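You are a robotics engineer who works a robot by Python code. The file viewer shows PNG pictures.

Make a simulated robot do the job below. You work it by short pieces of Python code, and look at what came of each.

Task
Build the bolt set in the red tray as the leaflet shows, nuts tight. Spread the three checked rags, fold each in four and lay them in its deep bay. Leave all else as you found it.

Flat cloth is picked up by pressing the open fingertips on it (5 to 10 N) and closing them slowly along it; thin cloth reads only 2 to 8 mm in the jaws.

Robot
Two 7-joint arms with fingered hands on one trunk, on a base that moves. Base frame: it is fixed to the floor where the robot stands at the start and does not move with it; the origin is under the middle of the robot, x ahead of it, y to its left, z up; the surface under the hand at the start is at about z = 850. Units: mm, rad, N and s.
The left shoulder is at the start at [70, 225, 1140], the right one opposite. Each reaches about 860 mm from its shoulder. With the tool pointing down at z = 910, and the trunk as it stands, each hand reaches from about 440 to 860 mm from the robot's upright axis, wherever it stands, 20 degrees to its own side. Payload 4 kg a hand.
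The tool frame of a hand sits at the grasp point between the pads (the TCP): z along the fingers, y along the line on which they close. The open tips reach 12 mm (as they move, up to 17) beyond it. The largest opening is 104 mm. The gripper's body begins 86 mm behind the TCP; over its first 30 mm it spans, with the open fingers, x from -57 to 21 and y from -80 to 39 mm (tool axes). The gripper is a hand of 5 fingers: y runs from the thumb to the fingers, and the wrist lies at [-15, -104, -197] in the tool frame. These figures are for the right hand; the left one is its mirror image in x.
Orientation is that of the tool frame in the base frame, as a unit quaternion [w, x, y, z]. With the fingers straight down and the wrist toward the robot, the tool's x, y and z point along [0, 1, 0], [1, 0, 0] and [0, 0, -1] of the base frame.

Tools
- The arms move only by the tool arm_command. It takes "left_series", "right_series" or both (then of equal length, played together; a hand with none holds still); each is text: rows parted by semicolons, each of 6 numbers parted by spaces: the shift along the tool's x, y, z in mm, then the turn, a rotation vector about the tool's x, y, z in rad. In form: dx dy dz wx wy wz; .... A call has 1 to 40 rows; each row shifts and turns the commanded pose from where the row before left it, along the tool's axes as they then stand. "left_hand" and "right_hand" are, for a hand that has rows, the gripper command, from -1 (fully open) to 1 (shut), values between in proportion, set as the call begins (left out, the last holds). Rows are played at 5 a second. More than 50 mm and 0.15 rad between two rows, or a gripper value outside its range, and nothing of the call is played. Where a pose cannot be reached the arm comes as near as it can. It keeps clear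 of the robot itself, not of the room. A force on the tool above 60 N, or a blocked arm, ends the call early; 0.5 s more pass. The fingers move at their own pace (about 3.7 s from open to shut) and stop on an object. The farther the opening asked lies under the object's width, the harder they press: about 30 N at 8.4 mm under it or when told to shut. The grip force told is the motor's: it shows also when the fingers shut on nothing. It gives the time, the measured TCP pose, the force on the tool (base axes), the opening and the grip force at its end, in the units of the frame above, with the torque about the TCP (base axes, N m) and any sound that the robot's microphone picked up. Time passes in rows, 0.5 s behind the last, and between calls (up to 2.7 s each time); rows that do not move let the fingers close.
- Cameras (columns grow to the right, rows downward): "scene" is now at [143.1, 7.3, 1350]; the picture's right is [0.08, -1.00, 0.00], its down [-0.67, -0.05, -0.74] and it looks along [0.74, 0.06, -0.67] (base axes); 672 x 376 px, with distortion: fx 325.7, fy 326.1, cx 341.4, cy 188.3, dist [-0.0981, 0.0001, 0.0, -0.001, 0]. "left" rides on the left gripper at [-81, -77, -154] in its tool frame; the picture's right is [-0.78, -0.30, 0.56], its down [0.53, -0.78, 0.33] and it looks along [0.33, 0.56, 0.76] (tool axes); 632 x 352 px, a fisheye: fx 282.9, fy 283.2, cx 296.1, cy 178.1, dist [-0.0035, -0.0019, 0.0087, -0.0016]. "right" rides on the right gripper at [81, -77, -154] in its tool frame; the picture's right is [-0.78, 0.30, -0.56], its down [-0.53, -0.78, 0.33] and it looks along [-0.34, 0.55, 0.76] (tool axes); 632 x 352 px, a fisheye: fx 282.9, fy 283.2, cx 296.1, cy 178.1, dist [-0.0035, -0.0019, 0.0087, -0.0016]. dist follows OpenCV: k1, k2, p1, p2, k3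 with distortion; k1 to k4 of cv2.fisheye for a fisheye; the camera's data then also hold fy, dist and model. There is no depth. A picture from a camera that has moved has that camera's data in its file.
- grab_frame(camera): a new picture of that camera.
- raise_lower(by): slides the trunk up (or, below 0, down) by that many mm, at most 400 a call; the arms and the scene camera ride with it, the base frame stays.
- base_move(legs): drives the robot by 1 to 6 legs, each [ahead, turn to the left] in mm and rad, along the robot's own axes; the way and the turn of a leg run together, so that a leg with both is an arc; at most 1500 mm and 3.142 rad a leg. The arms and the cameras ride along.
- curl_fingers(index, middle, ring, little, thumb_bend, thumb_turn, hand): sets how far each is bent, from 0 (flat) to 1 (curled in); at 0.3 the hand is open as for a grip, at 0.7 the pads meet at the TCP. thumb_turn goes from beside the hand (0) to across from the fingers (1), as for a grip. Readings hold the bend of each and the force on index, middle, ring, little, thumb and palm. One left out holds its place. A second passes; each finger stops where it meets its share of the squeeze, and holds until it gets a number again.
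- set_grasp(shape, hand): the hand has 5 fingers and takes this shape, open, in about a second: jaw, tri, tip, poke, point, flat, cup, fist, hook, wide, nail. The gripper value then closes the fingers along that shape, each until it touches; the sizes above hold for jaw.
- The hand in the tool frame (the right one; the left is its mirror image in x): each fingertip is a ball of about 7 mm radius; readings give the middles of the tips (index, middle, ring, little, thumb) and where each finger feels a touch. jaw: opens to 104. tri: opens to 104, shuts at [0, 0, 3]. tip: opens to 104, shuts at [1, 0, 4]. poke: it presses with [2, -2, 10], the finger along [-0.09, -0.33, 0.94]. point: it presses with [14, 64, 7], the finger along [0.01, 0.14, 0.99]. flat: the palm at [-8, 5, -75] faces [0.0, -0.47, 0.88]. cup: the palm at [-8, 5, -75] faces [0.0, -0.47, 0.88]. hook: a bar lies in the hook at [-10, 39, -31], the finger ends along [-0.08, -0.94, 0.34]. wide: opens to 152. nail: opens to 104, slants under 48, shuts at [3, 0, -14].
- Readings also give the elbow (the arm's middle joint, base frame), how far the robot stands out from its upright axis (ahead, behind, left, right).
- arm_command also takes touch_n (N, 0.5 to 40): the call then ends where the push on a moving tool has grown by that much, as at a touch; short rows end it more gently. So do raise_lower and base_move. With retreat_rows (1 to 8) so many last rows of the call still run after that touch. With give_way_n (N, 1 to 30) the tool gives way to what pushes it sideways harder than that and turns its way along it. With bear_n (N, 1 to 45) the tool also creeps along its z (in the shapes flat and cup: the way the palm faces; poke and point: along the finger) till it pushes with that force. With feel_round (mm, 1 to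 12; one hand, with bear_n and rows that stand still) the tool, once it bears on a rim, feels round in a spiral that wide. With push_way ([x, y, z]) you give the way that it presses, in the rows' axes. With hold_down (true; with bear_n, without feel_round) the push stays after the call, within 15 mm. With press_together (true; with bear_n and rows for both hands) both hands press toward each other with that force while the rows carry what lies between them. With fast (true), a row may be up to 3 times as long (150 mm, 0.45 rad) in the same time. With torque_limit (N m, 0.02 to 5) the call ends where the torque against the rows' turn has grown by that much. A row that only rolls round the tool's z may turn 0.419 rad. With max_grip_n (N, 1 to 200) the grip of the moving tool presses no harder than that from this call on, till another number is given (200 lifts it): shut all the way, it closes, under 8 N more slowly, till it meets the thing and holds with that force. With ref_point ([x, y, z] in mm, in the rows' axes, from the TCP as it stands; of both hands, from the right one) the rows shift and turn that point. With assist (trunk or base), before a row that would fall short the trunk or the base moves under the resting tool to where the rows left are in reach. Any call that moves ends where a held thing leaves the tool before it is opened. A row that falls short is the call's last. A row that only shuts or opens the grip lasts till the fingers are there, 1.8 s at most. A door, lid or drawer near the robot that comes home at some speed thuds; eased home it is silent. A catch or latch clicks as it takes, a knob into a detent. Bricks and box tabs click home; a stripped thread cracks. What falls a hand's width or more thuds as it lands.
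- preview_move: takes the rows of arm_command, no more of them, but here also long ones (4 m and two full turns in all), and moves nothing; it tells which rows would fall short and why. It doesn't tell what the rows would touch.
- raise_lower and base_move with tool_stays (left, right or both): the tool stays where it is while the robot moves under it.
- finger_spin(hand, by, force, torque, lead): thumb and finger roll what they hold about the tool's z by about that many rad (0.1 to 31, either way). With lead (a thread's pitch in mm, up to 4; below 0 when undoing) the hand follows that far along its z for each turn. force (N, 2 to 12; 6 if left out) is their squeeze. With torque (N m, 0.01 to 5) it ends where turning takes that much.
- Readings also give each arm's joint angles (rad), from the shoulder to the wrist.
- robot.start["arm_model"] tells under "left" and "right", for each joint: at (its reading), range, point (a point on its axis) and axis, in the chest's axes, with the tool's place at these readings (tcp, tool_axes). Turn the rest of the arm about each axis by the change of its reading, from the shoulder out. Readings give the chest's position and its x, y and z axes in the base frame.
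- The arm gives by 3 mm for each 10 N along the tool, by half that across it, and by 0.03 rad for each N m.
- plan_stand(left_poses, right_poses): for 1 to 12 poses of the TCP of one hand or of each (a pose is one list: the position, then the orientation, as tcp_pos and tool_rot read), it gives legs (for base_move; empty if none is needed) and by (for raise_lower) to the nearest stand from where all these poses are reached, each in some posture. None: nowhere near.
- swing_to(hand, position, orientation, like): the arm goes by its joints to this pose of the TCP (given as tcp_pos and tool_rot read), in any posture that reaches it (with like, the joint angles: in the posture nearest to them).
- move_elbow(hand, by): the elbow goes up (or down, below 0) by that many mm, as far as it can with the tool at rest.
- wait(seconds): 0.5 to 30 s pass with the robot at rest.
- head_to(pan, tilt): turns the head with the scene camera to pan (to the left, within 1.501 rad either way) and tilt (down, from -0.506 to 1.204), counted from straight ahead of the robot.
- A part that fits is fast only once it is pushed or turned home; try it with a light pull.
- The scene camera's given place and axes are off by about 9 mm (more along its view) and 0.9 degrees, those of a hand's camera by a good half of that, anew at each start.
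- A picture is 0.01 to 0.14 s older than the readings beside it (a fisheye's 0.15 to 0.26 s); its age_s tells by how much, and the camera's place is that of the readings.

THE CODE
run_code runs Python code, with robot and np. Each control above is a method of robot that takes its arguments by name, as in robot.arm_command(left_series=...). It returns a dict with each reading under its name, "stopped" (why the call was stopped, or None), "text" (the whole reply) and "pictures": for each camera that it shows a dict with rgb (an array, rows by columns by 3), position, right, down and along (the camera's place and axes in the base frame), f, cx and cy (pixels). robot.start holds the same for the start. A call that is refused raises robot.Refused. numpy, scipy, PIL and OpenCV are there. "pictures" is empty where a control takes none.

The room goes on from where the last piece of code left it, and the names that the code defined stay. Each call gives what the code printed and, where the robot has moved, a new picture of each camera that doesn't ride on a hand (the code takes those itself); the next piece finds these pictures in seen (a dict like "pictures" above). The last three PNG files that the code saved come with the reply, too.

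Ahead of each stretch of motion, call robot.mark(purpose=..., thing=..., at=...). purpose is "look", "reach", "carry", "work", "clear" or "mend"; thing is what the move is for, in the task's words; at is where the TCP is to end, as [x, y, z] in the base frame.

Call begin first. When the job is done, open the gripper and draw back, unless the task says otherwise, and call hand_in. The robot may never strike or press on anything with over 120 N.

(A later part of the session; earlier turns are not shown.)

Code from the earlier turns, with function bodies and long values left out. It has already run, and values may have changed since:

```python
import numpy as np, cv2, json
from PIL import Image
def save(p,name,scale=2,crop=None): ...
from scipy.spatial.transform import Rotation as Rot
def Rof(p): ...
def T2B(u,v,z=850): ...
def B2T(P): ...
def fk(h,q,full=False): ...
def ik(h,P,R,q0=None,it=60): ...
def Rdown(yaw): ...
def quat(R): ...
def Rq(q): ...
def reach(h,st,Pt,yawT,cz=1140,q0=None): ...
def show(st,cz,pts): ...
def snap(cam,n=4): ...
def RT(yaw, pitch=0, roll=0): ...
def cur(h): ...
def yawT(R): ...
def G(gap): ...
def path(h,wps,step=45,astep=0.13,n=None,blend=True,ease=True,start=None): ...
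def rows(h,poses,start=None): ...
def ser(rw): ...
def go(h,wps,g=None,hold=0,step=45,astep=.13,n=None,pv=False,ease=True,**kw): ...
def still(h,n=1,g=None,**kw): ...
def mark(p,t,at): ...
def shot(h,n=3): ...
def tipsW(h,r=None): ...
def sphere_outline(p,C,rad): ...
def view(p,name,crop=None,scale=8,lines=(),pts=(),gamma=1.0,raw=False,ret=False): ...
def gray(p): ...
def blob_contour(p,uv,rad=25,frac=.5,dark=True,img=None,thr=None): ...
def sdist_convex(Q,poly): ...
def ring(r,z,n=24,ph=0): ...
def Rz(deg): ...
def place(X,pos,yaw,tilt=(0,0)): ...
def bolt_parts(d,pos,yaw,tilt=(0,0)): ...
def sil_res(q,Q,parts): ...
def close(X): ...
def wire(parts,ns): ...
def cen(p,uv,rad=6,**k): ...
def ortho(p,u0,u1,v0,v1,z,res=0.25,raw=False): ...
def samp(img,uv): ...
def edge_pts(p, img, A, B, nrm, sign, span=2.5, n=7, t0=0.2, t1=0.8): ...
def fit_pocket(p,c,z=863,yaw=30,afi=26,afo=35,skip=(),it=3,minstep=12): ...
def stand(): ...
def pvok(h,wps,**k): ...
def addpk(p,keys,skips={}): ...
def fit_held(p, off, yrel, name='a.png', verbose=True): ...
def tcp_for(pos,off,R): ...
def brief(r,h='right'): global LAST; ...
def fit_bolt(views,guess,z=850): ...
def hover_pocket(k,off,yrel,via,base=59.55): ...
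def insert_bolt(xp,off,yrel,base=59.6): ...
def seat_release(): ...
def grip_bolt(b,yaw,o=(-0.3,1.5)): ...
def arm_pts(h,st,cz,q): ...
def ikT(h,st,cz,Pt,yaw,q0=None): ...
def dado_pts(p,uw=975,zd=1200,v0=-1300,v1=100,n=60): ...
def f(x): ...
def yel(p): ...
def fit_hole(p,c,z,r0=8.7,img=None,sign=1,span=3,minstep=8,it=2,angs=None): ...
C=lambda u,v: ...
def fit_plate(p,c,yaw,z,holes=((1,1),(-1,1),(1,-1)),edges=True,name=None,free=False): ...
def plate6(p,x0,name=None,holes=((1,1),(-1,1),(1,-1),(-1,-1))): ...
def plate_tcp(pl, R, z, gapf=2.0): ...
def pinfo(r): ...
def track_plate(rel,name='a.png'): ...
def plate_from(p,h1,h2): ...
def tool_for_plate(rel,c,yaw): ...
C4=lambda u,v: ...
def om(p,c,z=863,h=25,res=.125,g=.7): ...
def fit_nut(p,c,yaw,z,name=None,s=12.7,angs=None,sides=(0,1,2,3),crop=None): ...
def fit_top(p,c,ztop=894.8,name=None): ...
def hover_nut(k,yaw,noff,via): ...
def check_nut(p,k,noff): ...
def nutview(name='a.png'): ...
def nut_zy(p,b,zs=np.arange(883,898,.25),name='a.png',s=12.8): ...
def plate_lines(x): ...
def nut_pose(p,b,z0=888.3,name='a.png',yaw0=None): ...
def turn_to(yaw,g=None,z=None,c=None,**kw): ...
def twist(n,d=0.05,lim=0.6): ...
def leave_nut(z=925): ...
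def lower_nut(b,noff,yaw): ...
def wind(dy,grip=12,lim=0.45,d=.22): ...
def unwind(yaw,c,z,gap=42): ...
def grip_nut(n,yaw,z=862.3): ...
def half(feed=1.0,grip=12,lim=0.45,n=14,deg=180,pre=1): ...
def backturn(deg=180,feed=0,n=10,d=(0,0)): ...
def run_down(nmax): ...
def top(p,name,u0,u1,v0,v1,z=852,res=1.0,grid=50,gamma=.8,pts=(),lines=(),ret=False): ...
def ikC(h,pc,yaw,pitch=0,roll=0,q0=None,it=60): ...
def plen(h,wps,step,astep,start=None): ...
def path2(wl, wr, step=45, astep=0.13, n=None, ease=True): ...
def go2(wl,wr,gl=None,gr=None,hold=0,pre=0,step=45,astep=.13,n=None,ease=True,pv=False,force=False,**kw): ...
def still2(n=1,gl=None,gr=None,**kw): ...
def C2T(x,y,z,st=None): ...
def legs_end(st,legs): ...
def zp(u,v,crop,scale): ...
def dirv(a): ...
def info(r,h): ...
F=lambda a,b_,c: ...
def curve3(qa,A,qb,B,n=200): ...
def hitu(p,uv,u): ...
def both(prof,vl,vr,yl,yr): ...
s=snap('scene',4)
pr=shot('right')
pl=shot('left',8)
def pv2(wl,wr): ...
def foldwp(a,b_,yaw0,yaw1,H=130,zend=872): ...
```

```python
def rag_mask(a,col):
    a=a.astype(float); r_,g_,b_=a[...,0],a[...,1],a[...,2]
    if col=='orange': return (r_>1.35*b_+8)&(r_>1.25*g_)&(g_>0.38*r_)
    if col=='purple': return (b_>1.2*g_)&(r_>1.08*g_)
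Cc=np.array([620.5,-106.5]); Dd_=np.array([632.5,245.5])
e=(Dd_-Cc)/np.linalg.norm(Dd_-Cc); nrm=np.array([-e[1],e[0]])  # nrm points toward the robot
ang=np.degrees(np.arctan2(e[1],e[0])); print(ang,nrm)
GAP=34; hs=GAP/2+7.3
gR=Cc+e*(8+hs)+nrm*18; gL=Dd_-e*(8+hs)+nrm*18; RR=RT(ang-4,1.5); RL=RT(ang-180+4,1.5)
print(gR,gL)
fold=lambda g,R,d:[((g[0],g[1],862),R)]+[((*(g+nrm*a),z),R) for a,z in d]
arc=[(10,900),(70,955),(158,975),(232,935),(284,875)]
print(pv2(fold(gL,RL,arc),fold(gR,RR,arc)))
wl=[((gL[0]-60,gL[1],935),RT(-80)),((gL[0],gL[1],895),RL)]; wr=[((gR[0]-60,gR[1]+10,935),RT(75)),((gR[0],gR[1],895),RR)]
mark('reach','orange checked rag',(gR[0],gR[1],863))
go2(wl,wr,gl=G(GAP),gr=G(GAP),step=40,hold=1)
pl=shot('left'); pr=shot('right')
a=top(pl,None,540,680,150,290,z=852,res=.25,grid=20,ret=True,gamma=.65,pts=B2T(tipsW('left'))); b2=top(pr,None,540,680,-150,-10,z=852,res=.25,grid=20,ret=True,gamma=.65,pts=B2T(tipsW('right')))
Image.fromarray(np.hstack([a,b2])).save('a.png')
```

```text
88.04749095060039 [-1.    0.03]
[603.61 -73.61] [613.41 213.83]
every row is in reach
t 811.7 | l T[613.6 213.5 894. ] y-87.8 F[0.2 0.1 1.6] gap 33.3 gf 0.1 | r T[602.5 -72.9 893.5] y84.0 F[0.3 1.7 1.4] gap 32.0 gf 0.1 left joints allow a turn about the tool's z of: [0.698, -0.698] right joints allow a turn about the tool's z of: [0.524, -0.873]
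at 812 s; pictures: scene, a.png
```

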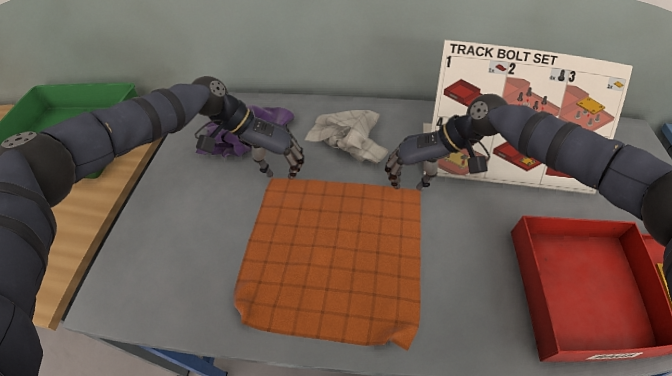

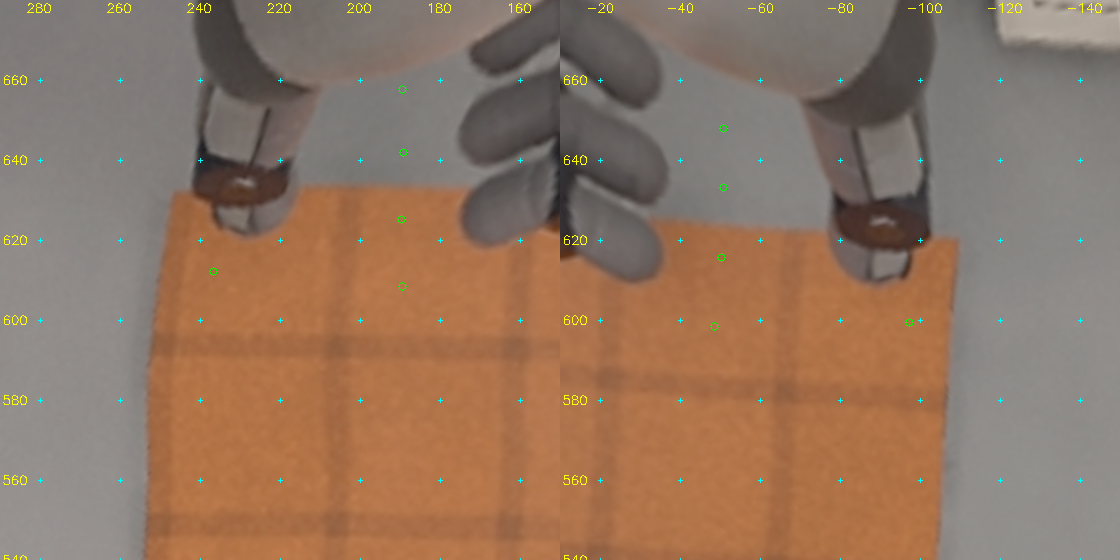

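```python
def down2(gL,gR,RL,RR,z=865.5):
    return go2([((gL[0],gL[1],z),RL)],[((gR[0],gR[1],z),RR)],step=18)
def press2(n=4,F=8):
    r=still2(n,bear_n=F); return r
def close2(shift=14,n=9,F=8):
    rw='; '.join(['0 %.2f %.3f 0 0 0'%(shift/n,shift/n*.026)]*n+['0 0 0 0 0 0']*3)
    r=brief(robot.arm_command(left_series=rw,right_series=rw,left_hand=1,right_hand=1,bear_n=F,max_grip_n=7),'both'); info(r,'left'); info(r,'right'); return r
def handviews(name='a.png'):
    pl=shot('left',3); pr=shot('right',3)
    a=view(pl,None,(250,150,400,300),5,gamma=.65,ret=True); b2=view(pr,None,(192,150,342,300),5,gamma=.65,ret=True)
    Image.fromarray(np.hstack([a,b2])).save(name); return pl,pr
down2(gL+[0,1.5],gR+[0,-1],RL,RR); r=press2(); info(r,'left'); info(r,'right')
r=close2()
pl,pr=handviews()
```

```text
t 812.8 | l T[613.5 215.6 865.3] y-88.3 F[-1.4  0.3  1.3] gap 33.3 gf 0.1 | r T[604.  -74.5 865.5] y84.0 F[1.1 2.  1. ] gap 32.0 gf 0.1 left joints allow a turn about the tool's z of: [0.524, -0.698] right joints allow a turn about the tool's z of: [0.524, -0.698]
t 814.0 | l T[613.2 215.3 862.7] y-88.2 F[-1.5  0.4  6.7] gap 34.7 gf 0.0 | r T[604.  -74.9 863.6] y84.0 F[1.  1.1 7.9] gap 33.2 gf 0.1 left joints allow a turn about the tool's z of: [0.524, -0.698] right joints allow a turn about the tool's z of: [0.524, -0.698]
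   left [[-6.0, 23.8, 3.5], [10.6, 24.1, 4.0], [0.2, -25.0, 3.3]] [0.0, 0.0, 0.0, 0.1, 0.0, 0.0] [-1.23, 0.41, 4.29]
   right [[6.6, 23.7, 4.0], [-10.9, 23.9, 4.3], [0.4, -24.7, 3.1]] [0.0, 0.0, 0.0, 0.1, 0.1, 0.0] [0.75, 1.5, 5.37]
t 816.7 | l T[613.7 200.7 863.9] y-88.2 F[-0.8  1.4  7.3] gap 0.0 gf 6.8 | r T[605.7 -60.8 863.6] y84.0 F[-0.7  0.5  7.2] gap 0.0 gf 7.5 left joints allow a turn about the tool's z of: [0.524, -0.698] right joints allow a turn about the tool's z of: [0.349, -0.698]
   left [[-5.7, 5.1, 5.2], [10.9, 2.4, 4.6], [0.2, -9.6, 5.2]] [0.0, 0.0, 0.0, 0.0, 0.1, 0.0] [-1.2, 1.7, 8.08]
   right [[6.1, 4.0, 3.7], [-10.3, -1.5, 4.0], [-1.6, -3.7, 3.7]] [0.0, 0.0, 0.0, 0.0, 0.0, 0.0] [-0.63, 0.53, 7.12]
at 817 s; pictures: scene, a.png
```

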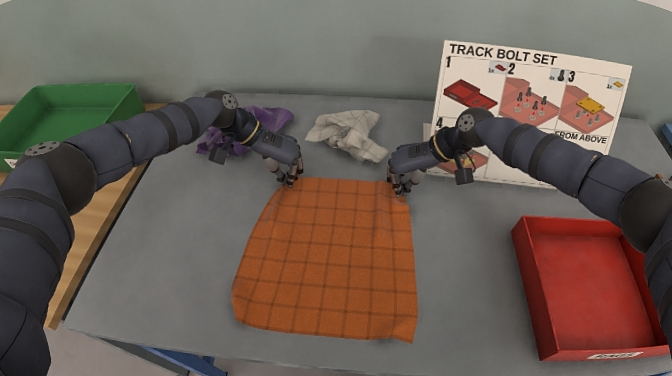

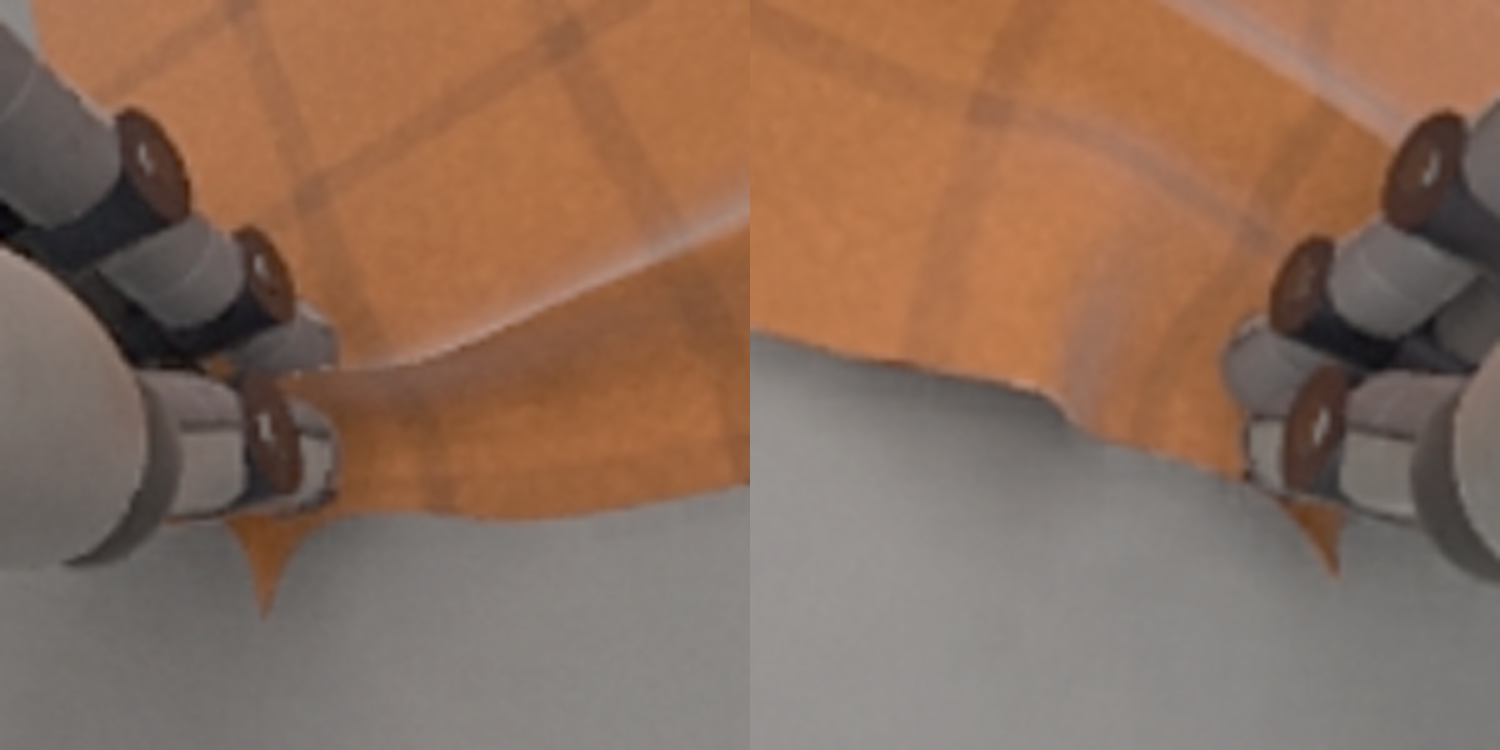

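```python
pL=B2T(cur('left')[0])[:2]; pR=B2T(cur('right')[0])[:2]
mark('work','orange checked rag',(pR[0]-284,pR[1]+9,875))
r=go2([((*(pL+nrm*10),900),RL)],[((*(pR+nrm*10),900),RR)],gl=1,gr=1,pre=1,max_grip_n=20,step=14)
pl,pr=handviews()
```

```text
t 818.1 | l T[604.8 201.8 895.5] y-88.3 F[ 0.3 -0.5 -0.3] gap 0.0 gf 20.1 | r T[595.5 -60.3 895.4] y84.0 F[-0.4  2.1  0.2] gap 0.0 gf 2.9 left joints allow a turn about the tool's z of: [0.873, -0.698] right joints allow a turn about the tool's z of: [0.524, -1.047]
at 818 s; pictures: scene, a.png
```

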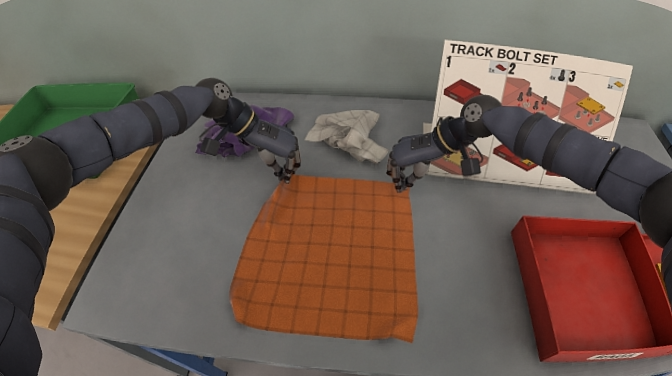

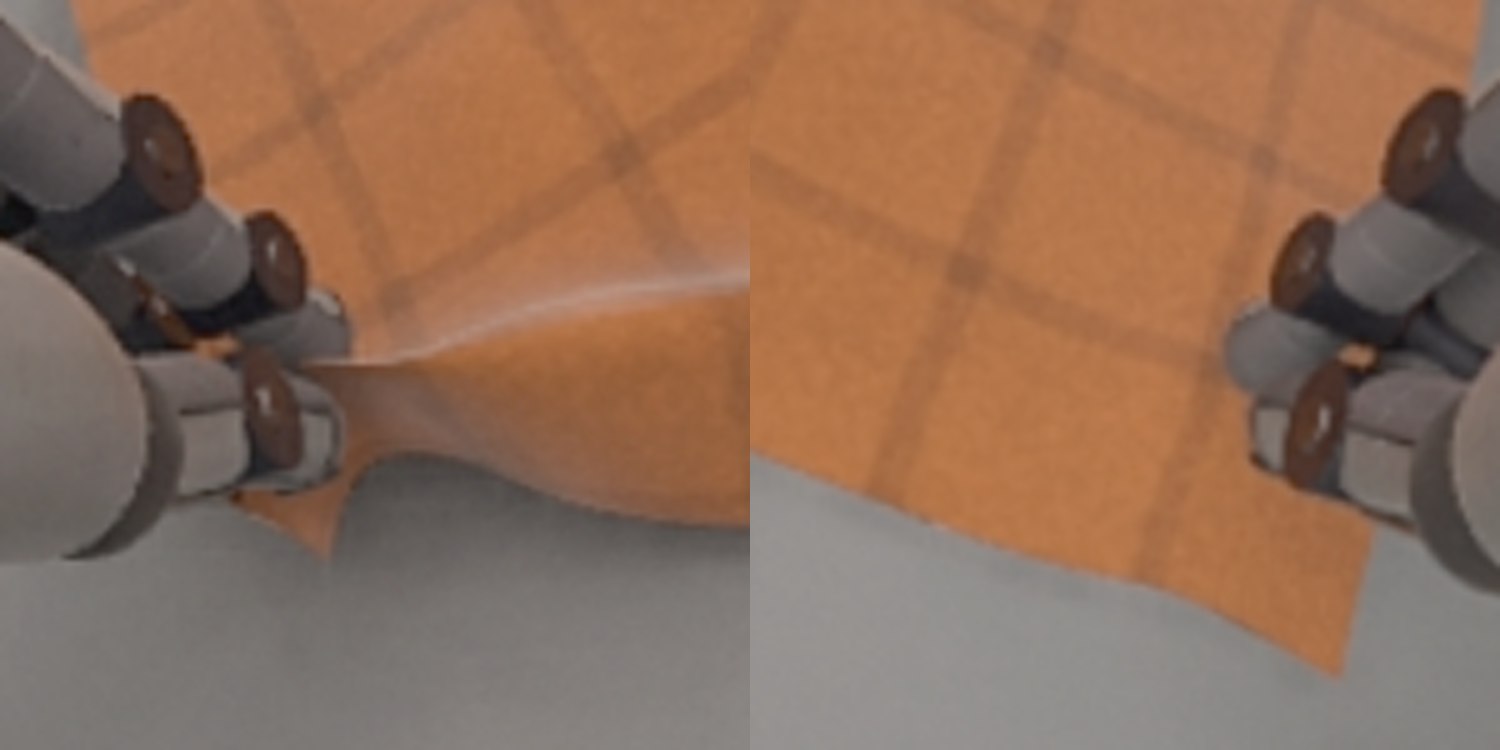

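```python
pr=shot('right',5); top(pr,'a.png',540,680,-150,10,z=852,res=.2,grid=20,gamma=.65)
s=snap('scene',4); top(s,'b.png',230,750,-200,350,z=852,res=.55)
```

```text
at 818 s; pictures: a.png, b.png
```

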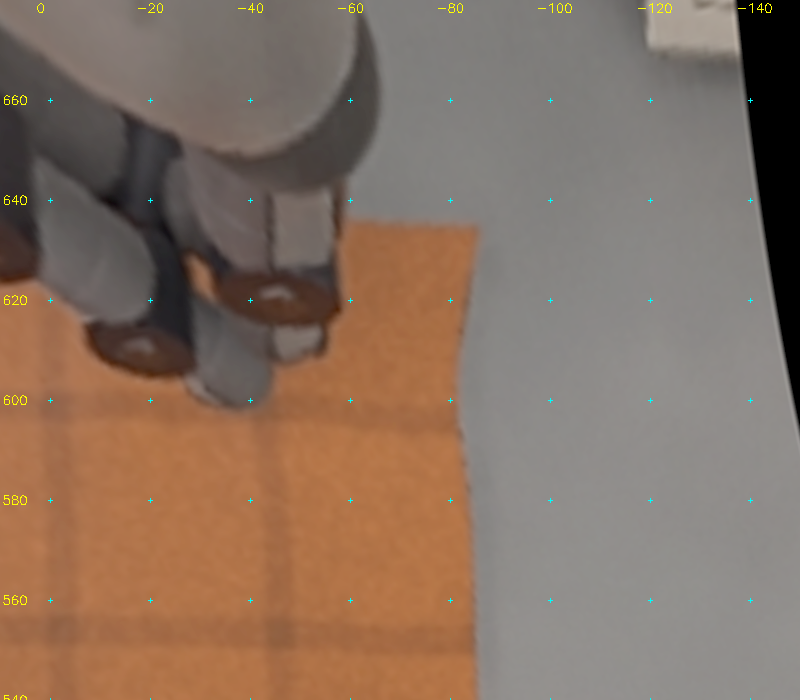

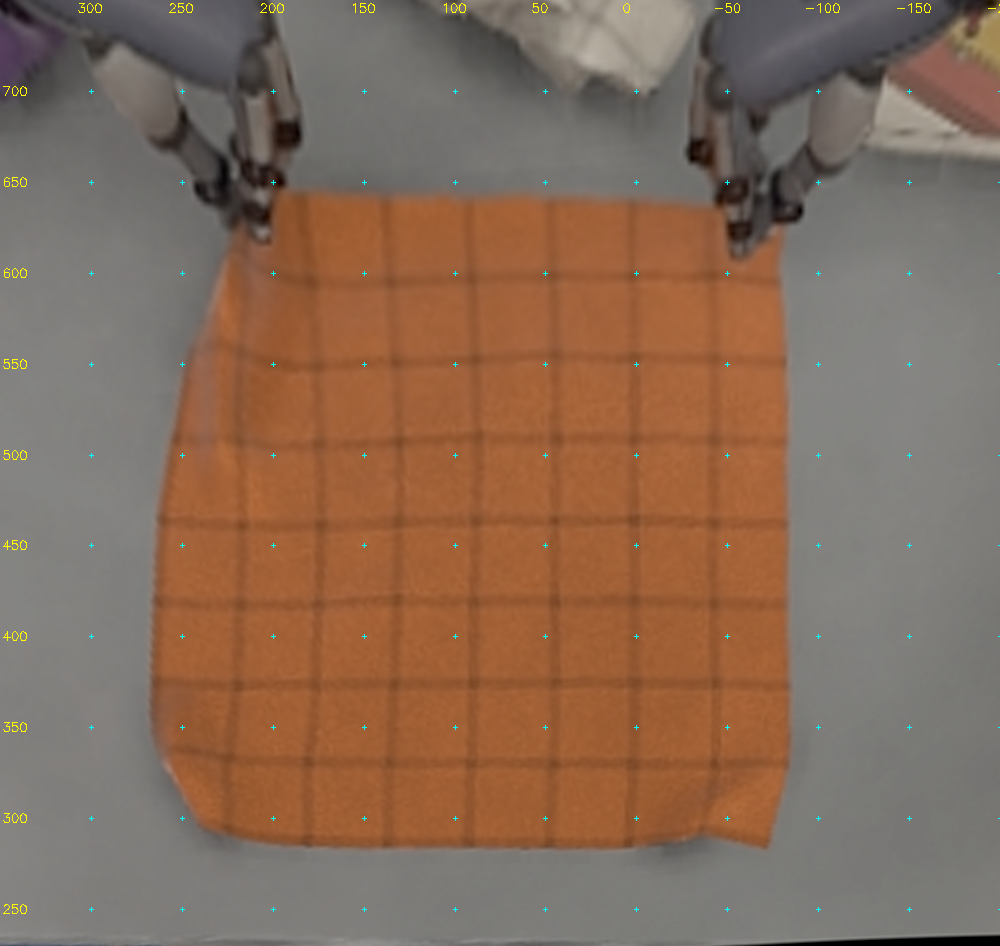

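```python
def pinch(h,g,R,gap=50,F=9,via=(),step=20,z=865.5):
    w=list(via)+[((g[0],g[1],885),R),((g[0],g[1],z),R)]
    assert pvok(h,w+[((g[0],g[1],857),R)])
    go(h,w,g=G(gap),step=step)
    r=still(h,5,bear_n=F)
    r=still(h,8,g=1,bear_n=F,max_grip_n=7); info(r,h); return r
RR=RT(86,.7)
mark('mend','orange checked rag',(616,-43,863))
r=pinch('right',(616,-43),RR,via=[((612,-47,895),RR)],step=6)
pl,pr=handviews()
```

```text
t 820.8 | r T[616.3 -42.9 864.9] y86.3 F[0.4 1.7 0.9] gap 49.1 gf 0.0 right joints allow a turn about the tool's z of: [0.524, -0.524]
t 822.3 | r T[616.4 -42.  863.6] y86.2 F[0.2 0.9 7.6] gap 49.3 gf 0.1 right joints allow a turn about the tool's z of: [0.524, -0.524]
t 826.0 | r T[616.4 -41.2 863.9] y86.3 F[-0.6  1.2  9.1] gap 0.0 gf 7.0 right joints allow a turn about the tool's z of: [0.524, -0.524]
   right [[5.8, 1.4, 4.4], [-11.0, 3.0, 4.3], [-0.7, -12.7, 4.0]] [0.1, 0.0, 0.1, 0.0, 0.1, 0.1] [-0.15, 1.4, 9.14]
at 826 s; pictures: scene, a.png
```

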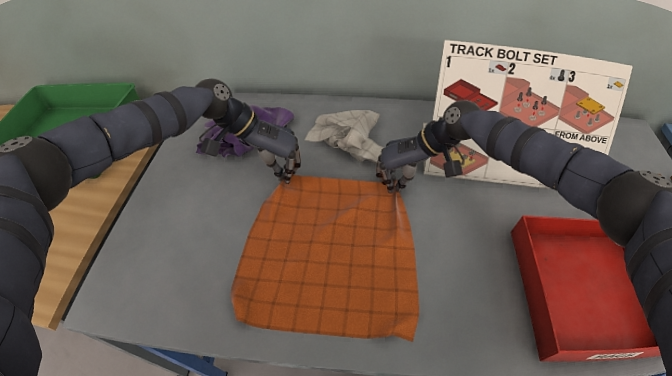

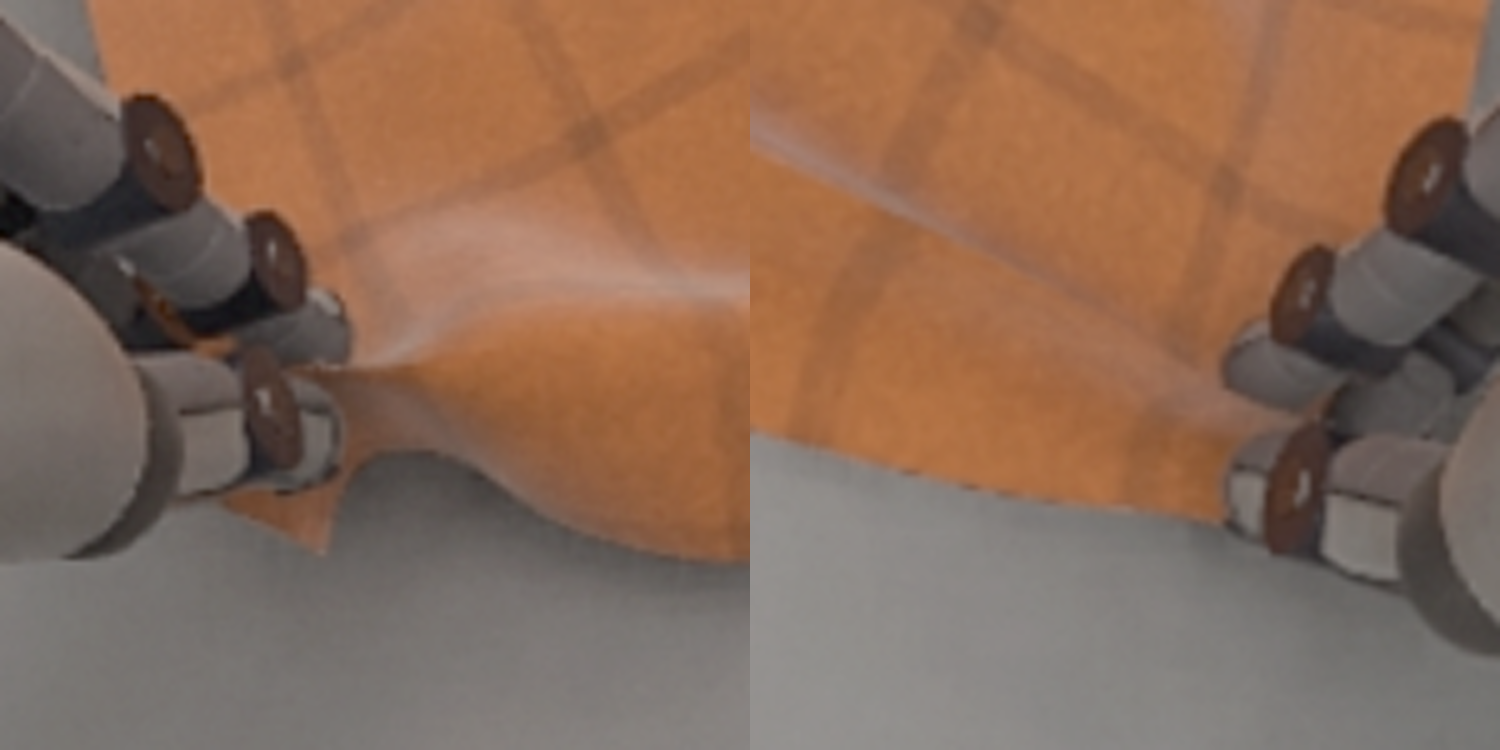

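```python
mark('work','orange checked rag',(340,-30,880))
RL2=RT(-88); RR2=RT(88)
prof=[(602,900),(540,955),(460,972),(390,935),(345,885)]
vr=[-41,-38,-34,-31,-29]; vl=[202,205,209,212,214]
wl=[((u,v,z),RL2) for (u,z),v in zip(prof,vl)]; wr=[((u,v,z),RR2) for (u,z),v in zip(prof,vr)]
r=go2(wl,wr,gl=1,gr=1,pre=1,max_grip_n=20,step=22,hold=1)
s=snap('scene',4); top(s,'a.png',230,650,-170,330,z=854,res=.5); pl=shot('left'); pr=shot('right'); save(pl,'b.png',1.6); save(pr,'c.png',1.6)
```

```text
t 830.1 | l T[345.6 215.4 885.4] y-88.4 F[-0.8 -1.2  1.1] gap 0.0 gf 19.9 | r T[344.8 -29.2 881. ] y87.7 F[0.5 4.7 0.7] gap 0.0 gf 20.4 left joints allow a turn about the tool's z of: [3.665, -0.349] right joints allow a turn about the tool's z of: [2.269, -3.491]
at 830 s; pictures: scene, a.png, b.png, c.png
```

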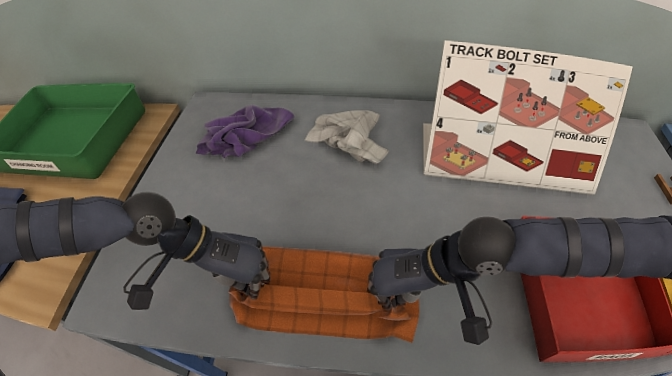

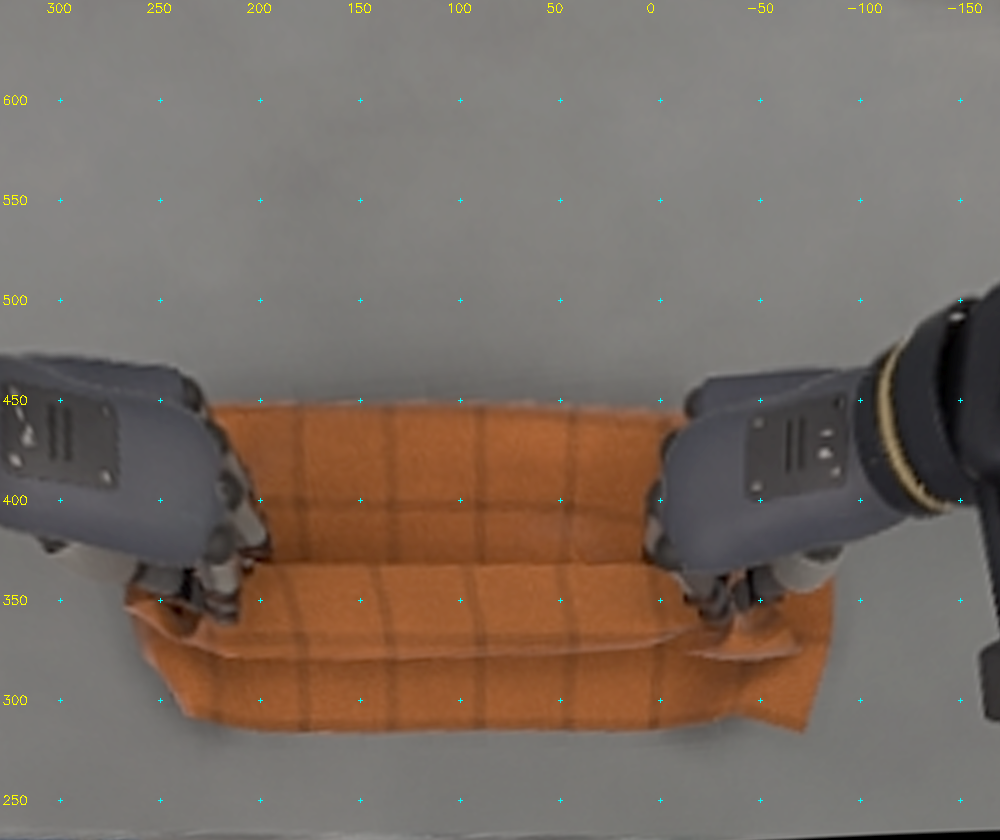

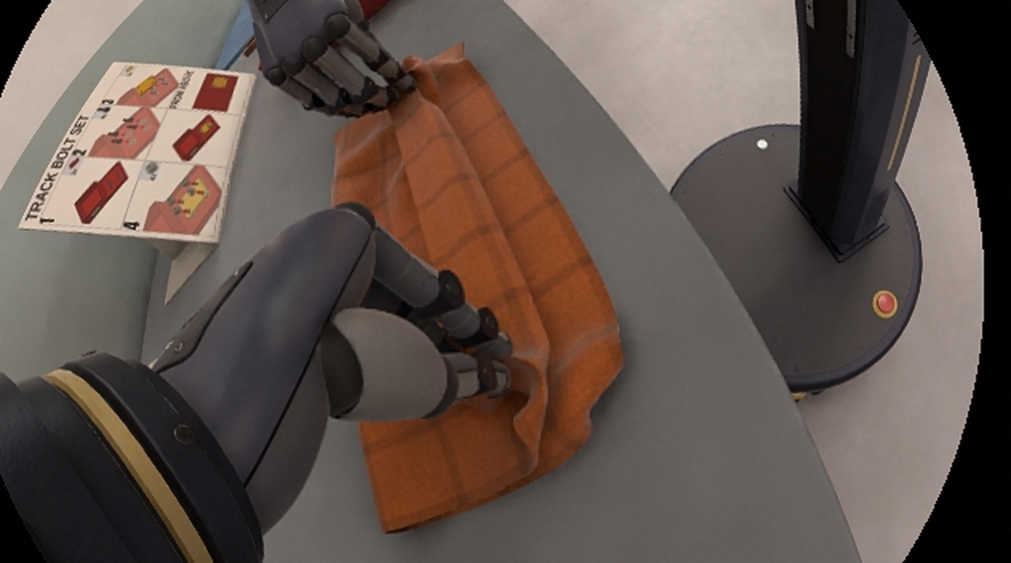

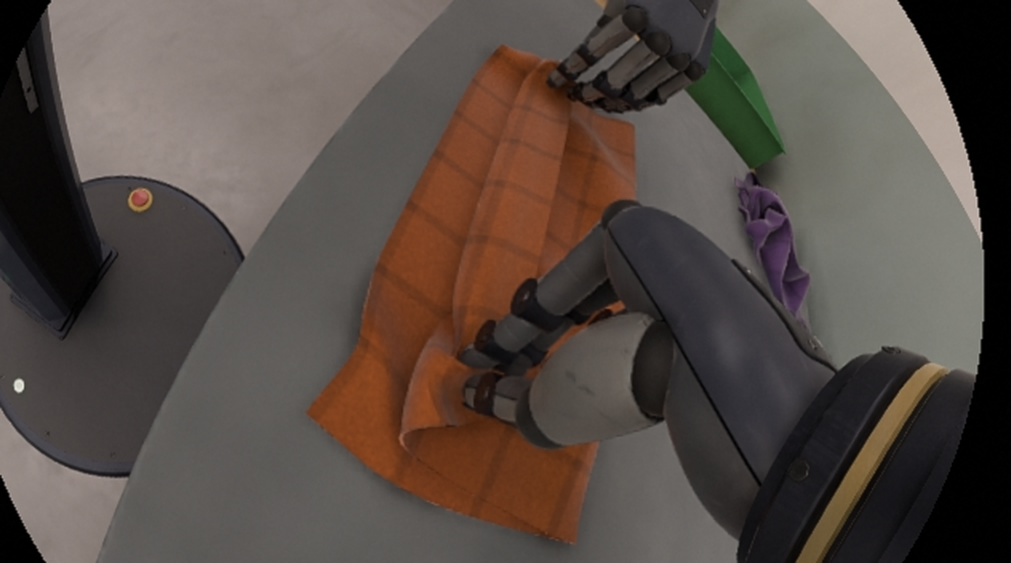

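```python
def lean(R,deg,axis=(0,1,0)):
    # turn about a bench-frame axis
    return Rot.from_rotvec(np.radians(deg)*T2B(*axis)).as_matrix()@R
for a in (30,40,50):
    Rl,Rr_=lean(RL2,-a),lean(RR2,-a)
    print(a,B2T(Rl[:,2]),pv2([((328,214,895),Rl),((318,270,925),Rl)],[((328,-29,895),Rr_),((318,-85,925),Rr_)]))
```

```text
30 [ 0.5   0.   -0.87] right hand would fall short: row 2 (row 2: joint 4 at its end (1 is at the shoulder); short by 25.0 mm and 0.0 rad; the last pose is in reach with the trunk moved by 50.0 mm; with assist the robot looks for a place from which the rows are in reach)
40 [ 0.64 -0.   -0.77] right hand would fall short: row 2 (row 2: joint 4 at its end (1 is at the shoulder); short by 30.0 mm and 0.0 rad; the last pose is in reach with the trunk moved by 50.0 mm; with assist the robot looks for a place from which the rows are in reach)
50 [ 0.77 -0.   -0.64] right hand would fall short: row 2 (row 2: joint 4 at its end (1 is at the shoulder); short by 18.0 mm and 0.0 rad; the last pose is in reach with the trunk moved by 50.0 mm; with assist the robot looks for a place from which the rows are in reach)
at 830 s; pictures: scene
```

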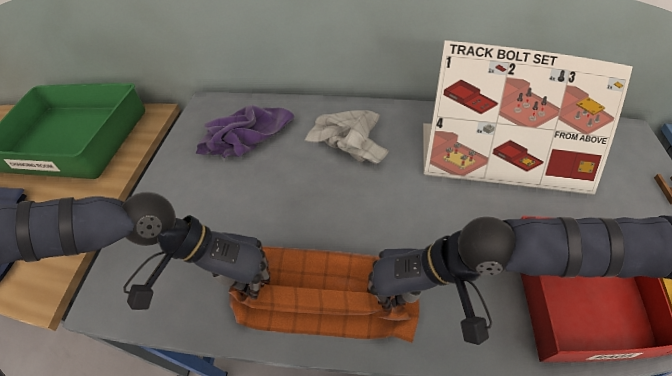

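```python
Rl,Rr_=lean(RL2,-55),lean(RR2,-55)
print(pv2([((326,214,890),Rl),((296,228,900),Rl)],[((326,-29,890),Rr_),((296,-43,900),Rr_)]))
r=go2([((326,214,890),Rl)],[((326,-29,890),Rr_)],astep=.12,hold=1)
s=snap('scene',4); top(s,'a.png',230,650,-170,330,z=854,res=.5); pl=shot('left'); pr=shot('right'); save(pl,'b.png',1.6); save(pr,'c.png',1.6)
```

```text
every row is in reach
t 832.5 | l T[325.8 214.5 890.3] y-88.4 F[-1.4 -2.5  0.4] gap 0.0 gf 20.1 | r T[325.4 -29.2 890.4] y88.9 F[ 0.3  0.8 -0.6] gap 0.0 gf 19.8 left joints allow a turn about the tool's z of: [0.175, -4.014] right joints allow a turn about the tool's z of: [3.665, -2.967]
at 832 s; pictures: scene, a.png, b.png, c.png
```

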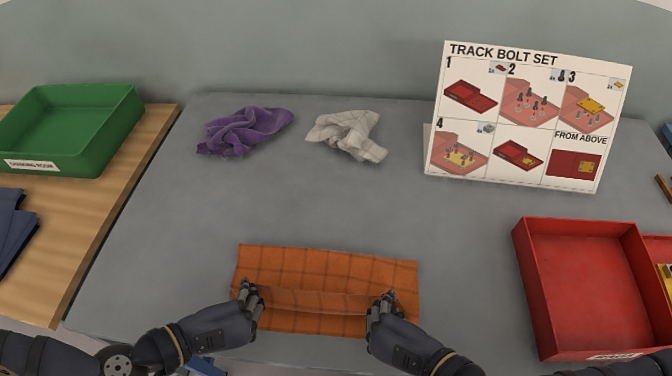

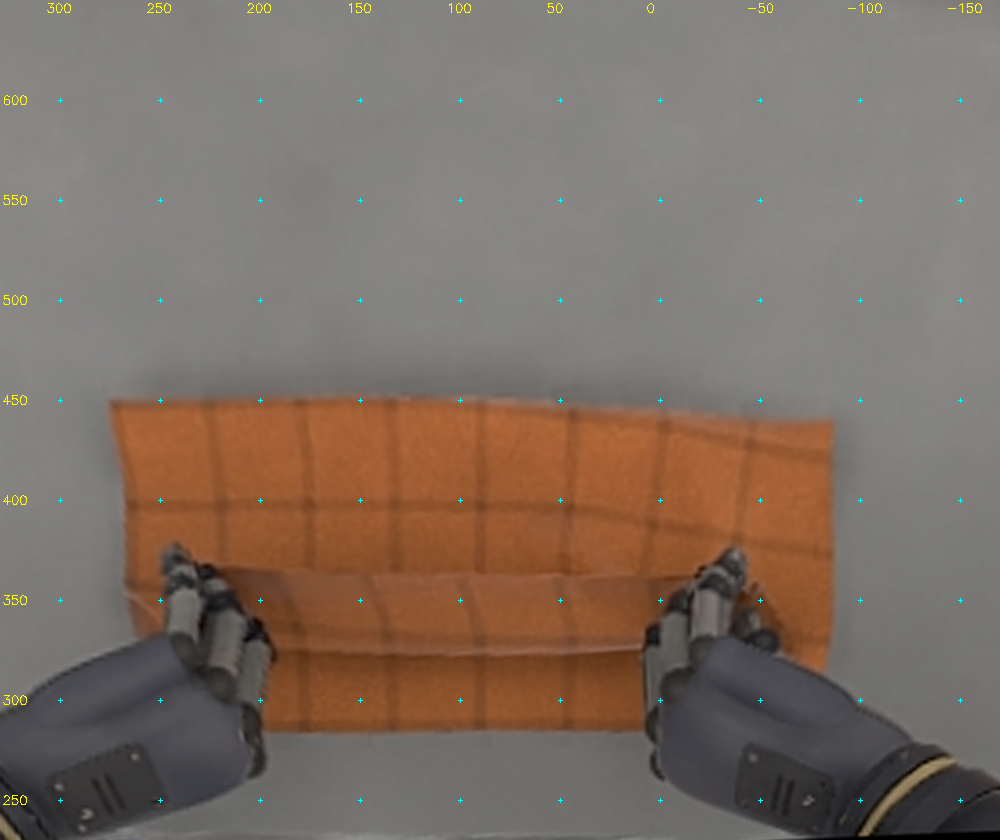

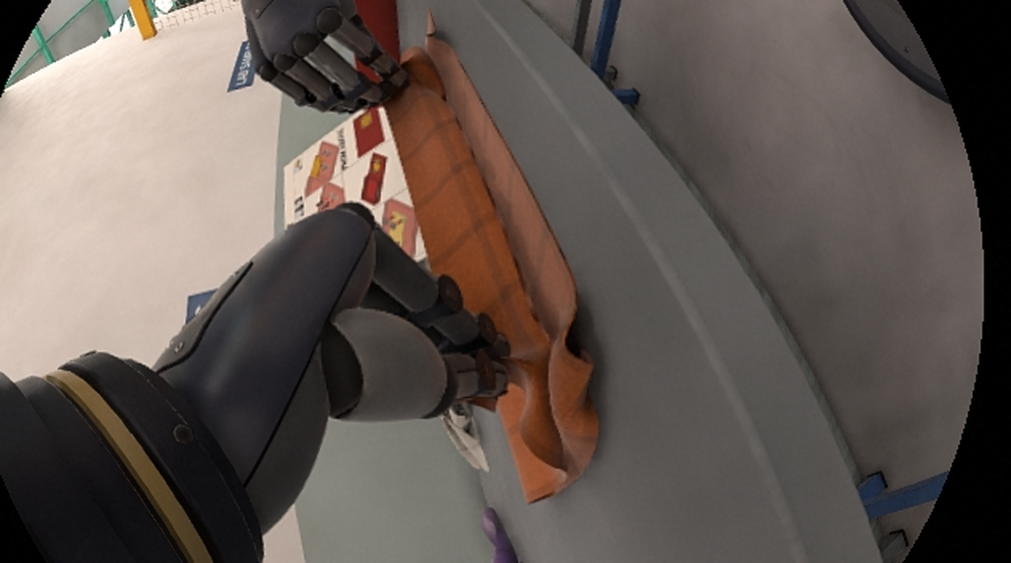

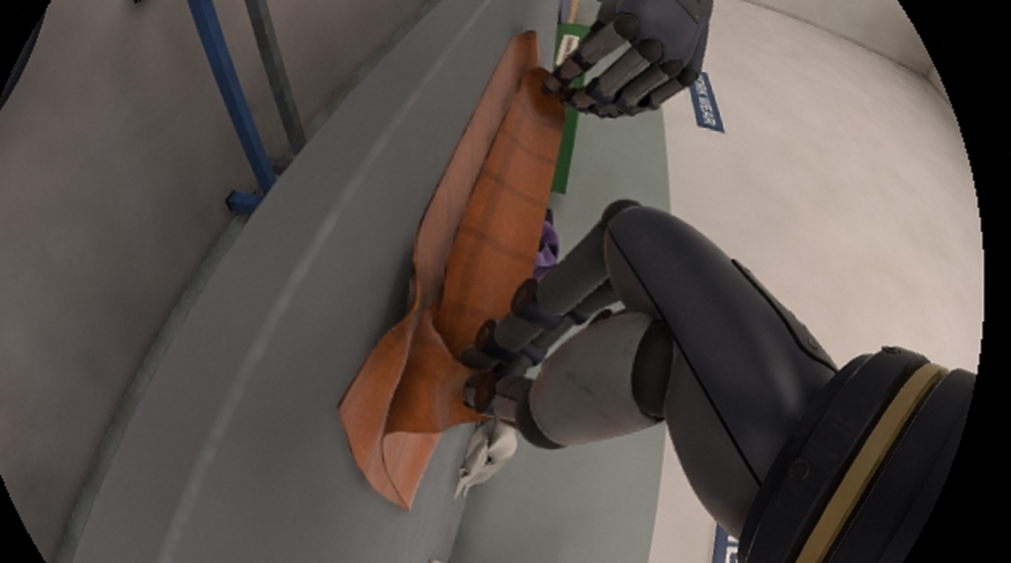

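```python
print(pv2([((300,214,878),Rl),((272,222,895),Rl)],[((296,-29,878),Rr_),((272,-30,895),Rr_)]))
r=go2([((312,214,887),Rl),((300,214,877),Rl)],[((310,-29,887),Rr_),((296,-29,877),Rr_)],step=12)
mark('clear','orange checked rag',(272,-30,895))
r=go2([((272,222,893),Rl)],[((272,-30,893),Rr_)],gl=G(45),gr=G(45),pre=1,step=10)
s=snap('scene',4); top(s,'a.png',230,650,-170,330,z=854,res=.5); pl=shot('left'); pr=shot('right'); save(pl,'b.png',1.6); save(pr,'c.png',1.6)
```

```text
every row is in reach
t 833.6 | l T[299.9 213.1 876.4] y-88.9 F[-1.  -2.2  0.5] gap 0.0 gf 19.4 | r T[296.2 -29.5 876.7] y88.9 F[ 1.   2.2 -0.3] gap 0.0 gf 20.0 left joints allow a turn about the tool's z of: [0.175, -4.014] right joints allow a turn about the tool's z of: [3.665, -2.793]
t 836.1 | l T[272.4 221.9 893.8] y-88.9 F[-1.6 -0.3  0.5] gap 44.7 gf 0.2 | r T[272.2 -30.4 892.8] y88.9 F[ 0.4  1.6 -1.6] gap 45.1 gf 0.1 left joints allow a turn about the tool's z of: [0.349, -3.665] right joints allow a turn about the tool's z of: [3.665, -0.175]
at 836 s; pictures: scene, a.png, b.png, c.png
```

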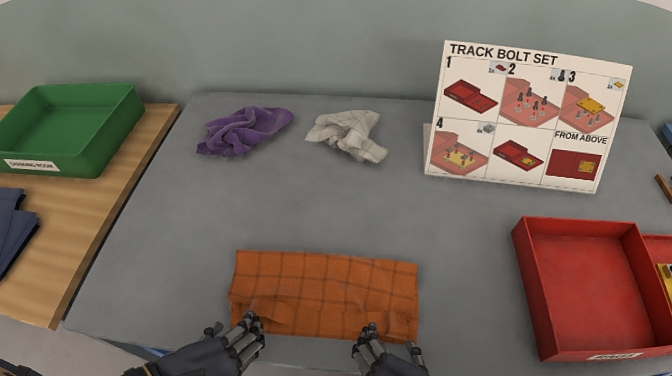

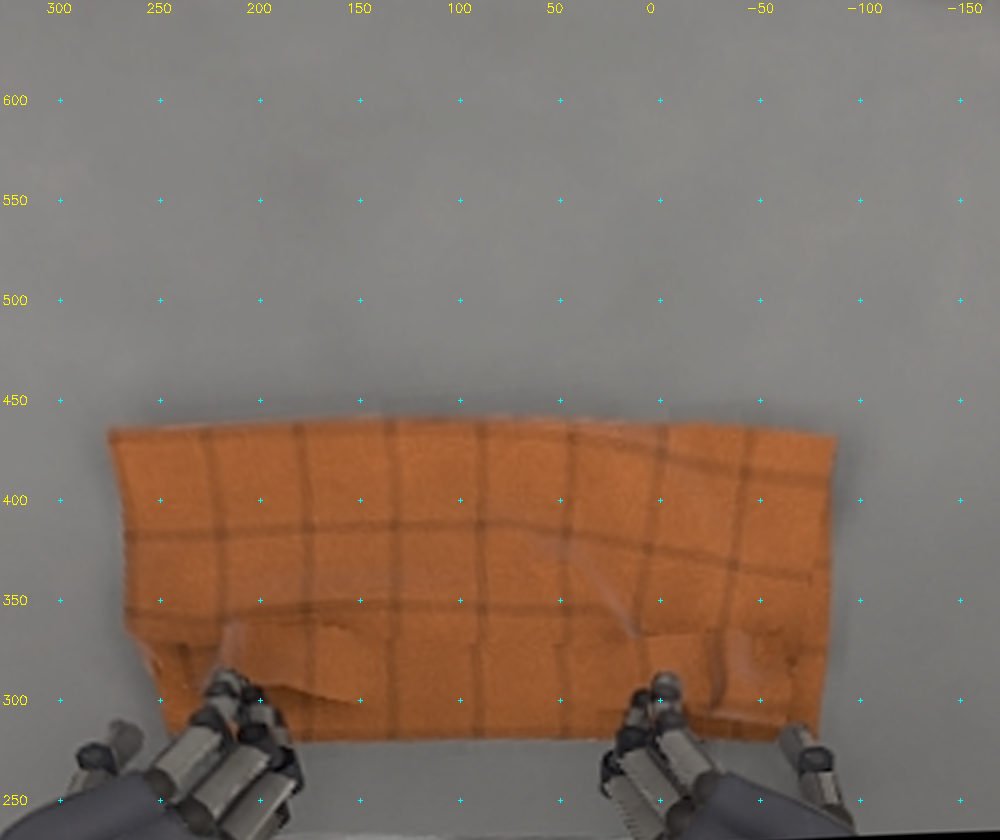

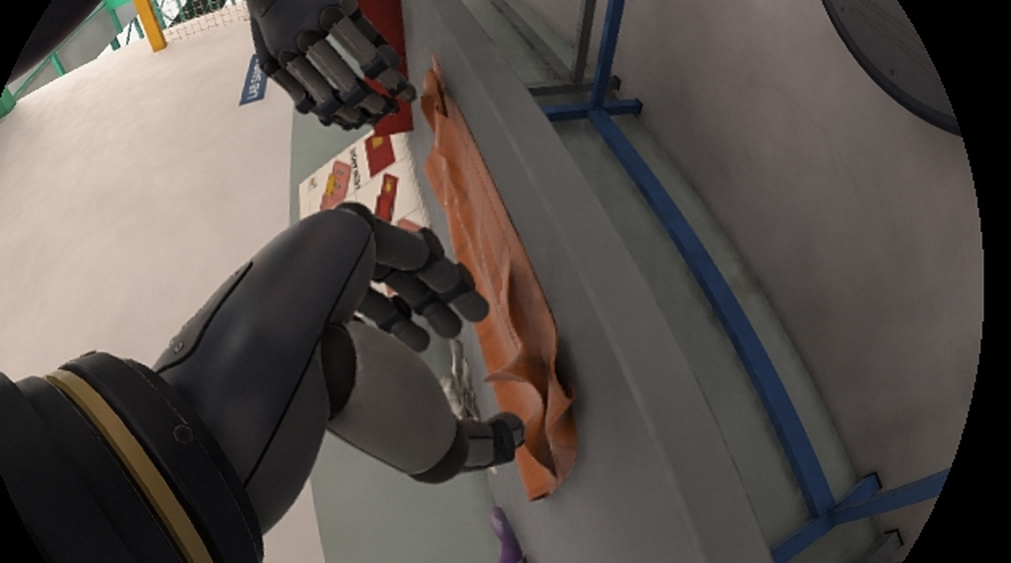

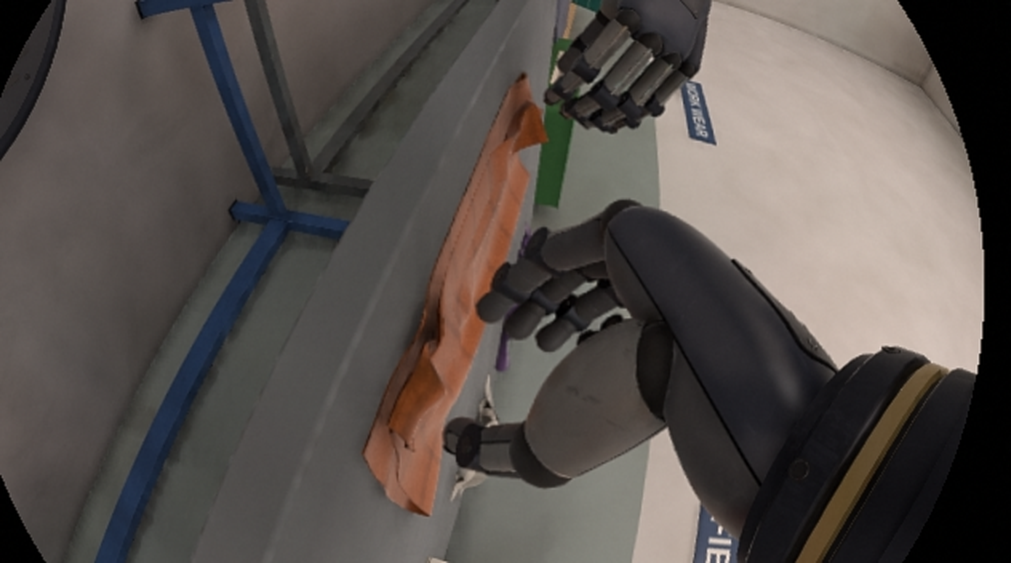

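```python
s=snap('scene',12); view(s,'a.png',(215,240,430,355),7,gamma=.75)
pl=shot('left',8); pr=shot('right',8); view(pl,'b.png',(255,25,375,320),4,gamma=.6); view(pr,'c.png',(215,40,350,330),4,gamma=.6)
```

```text
at 836 s; pictures: a.png, b.png, c.png
```

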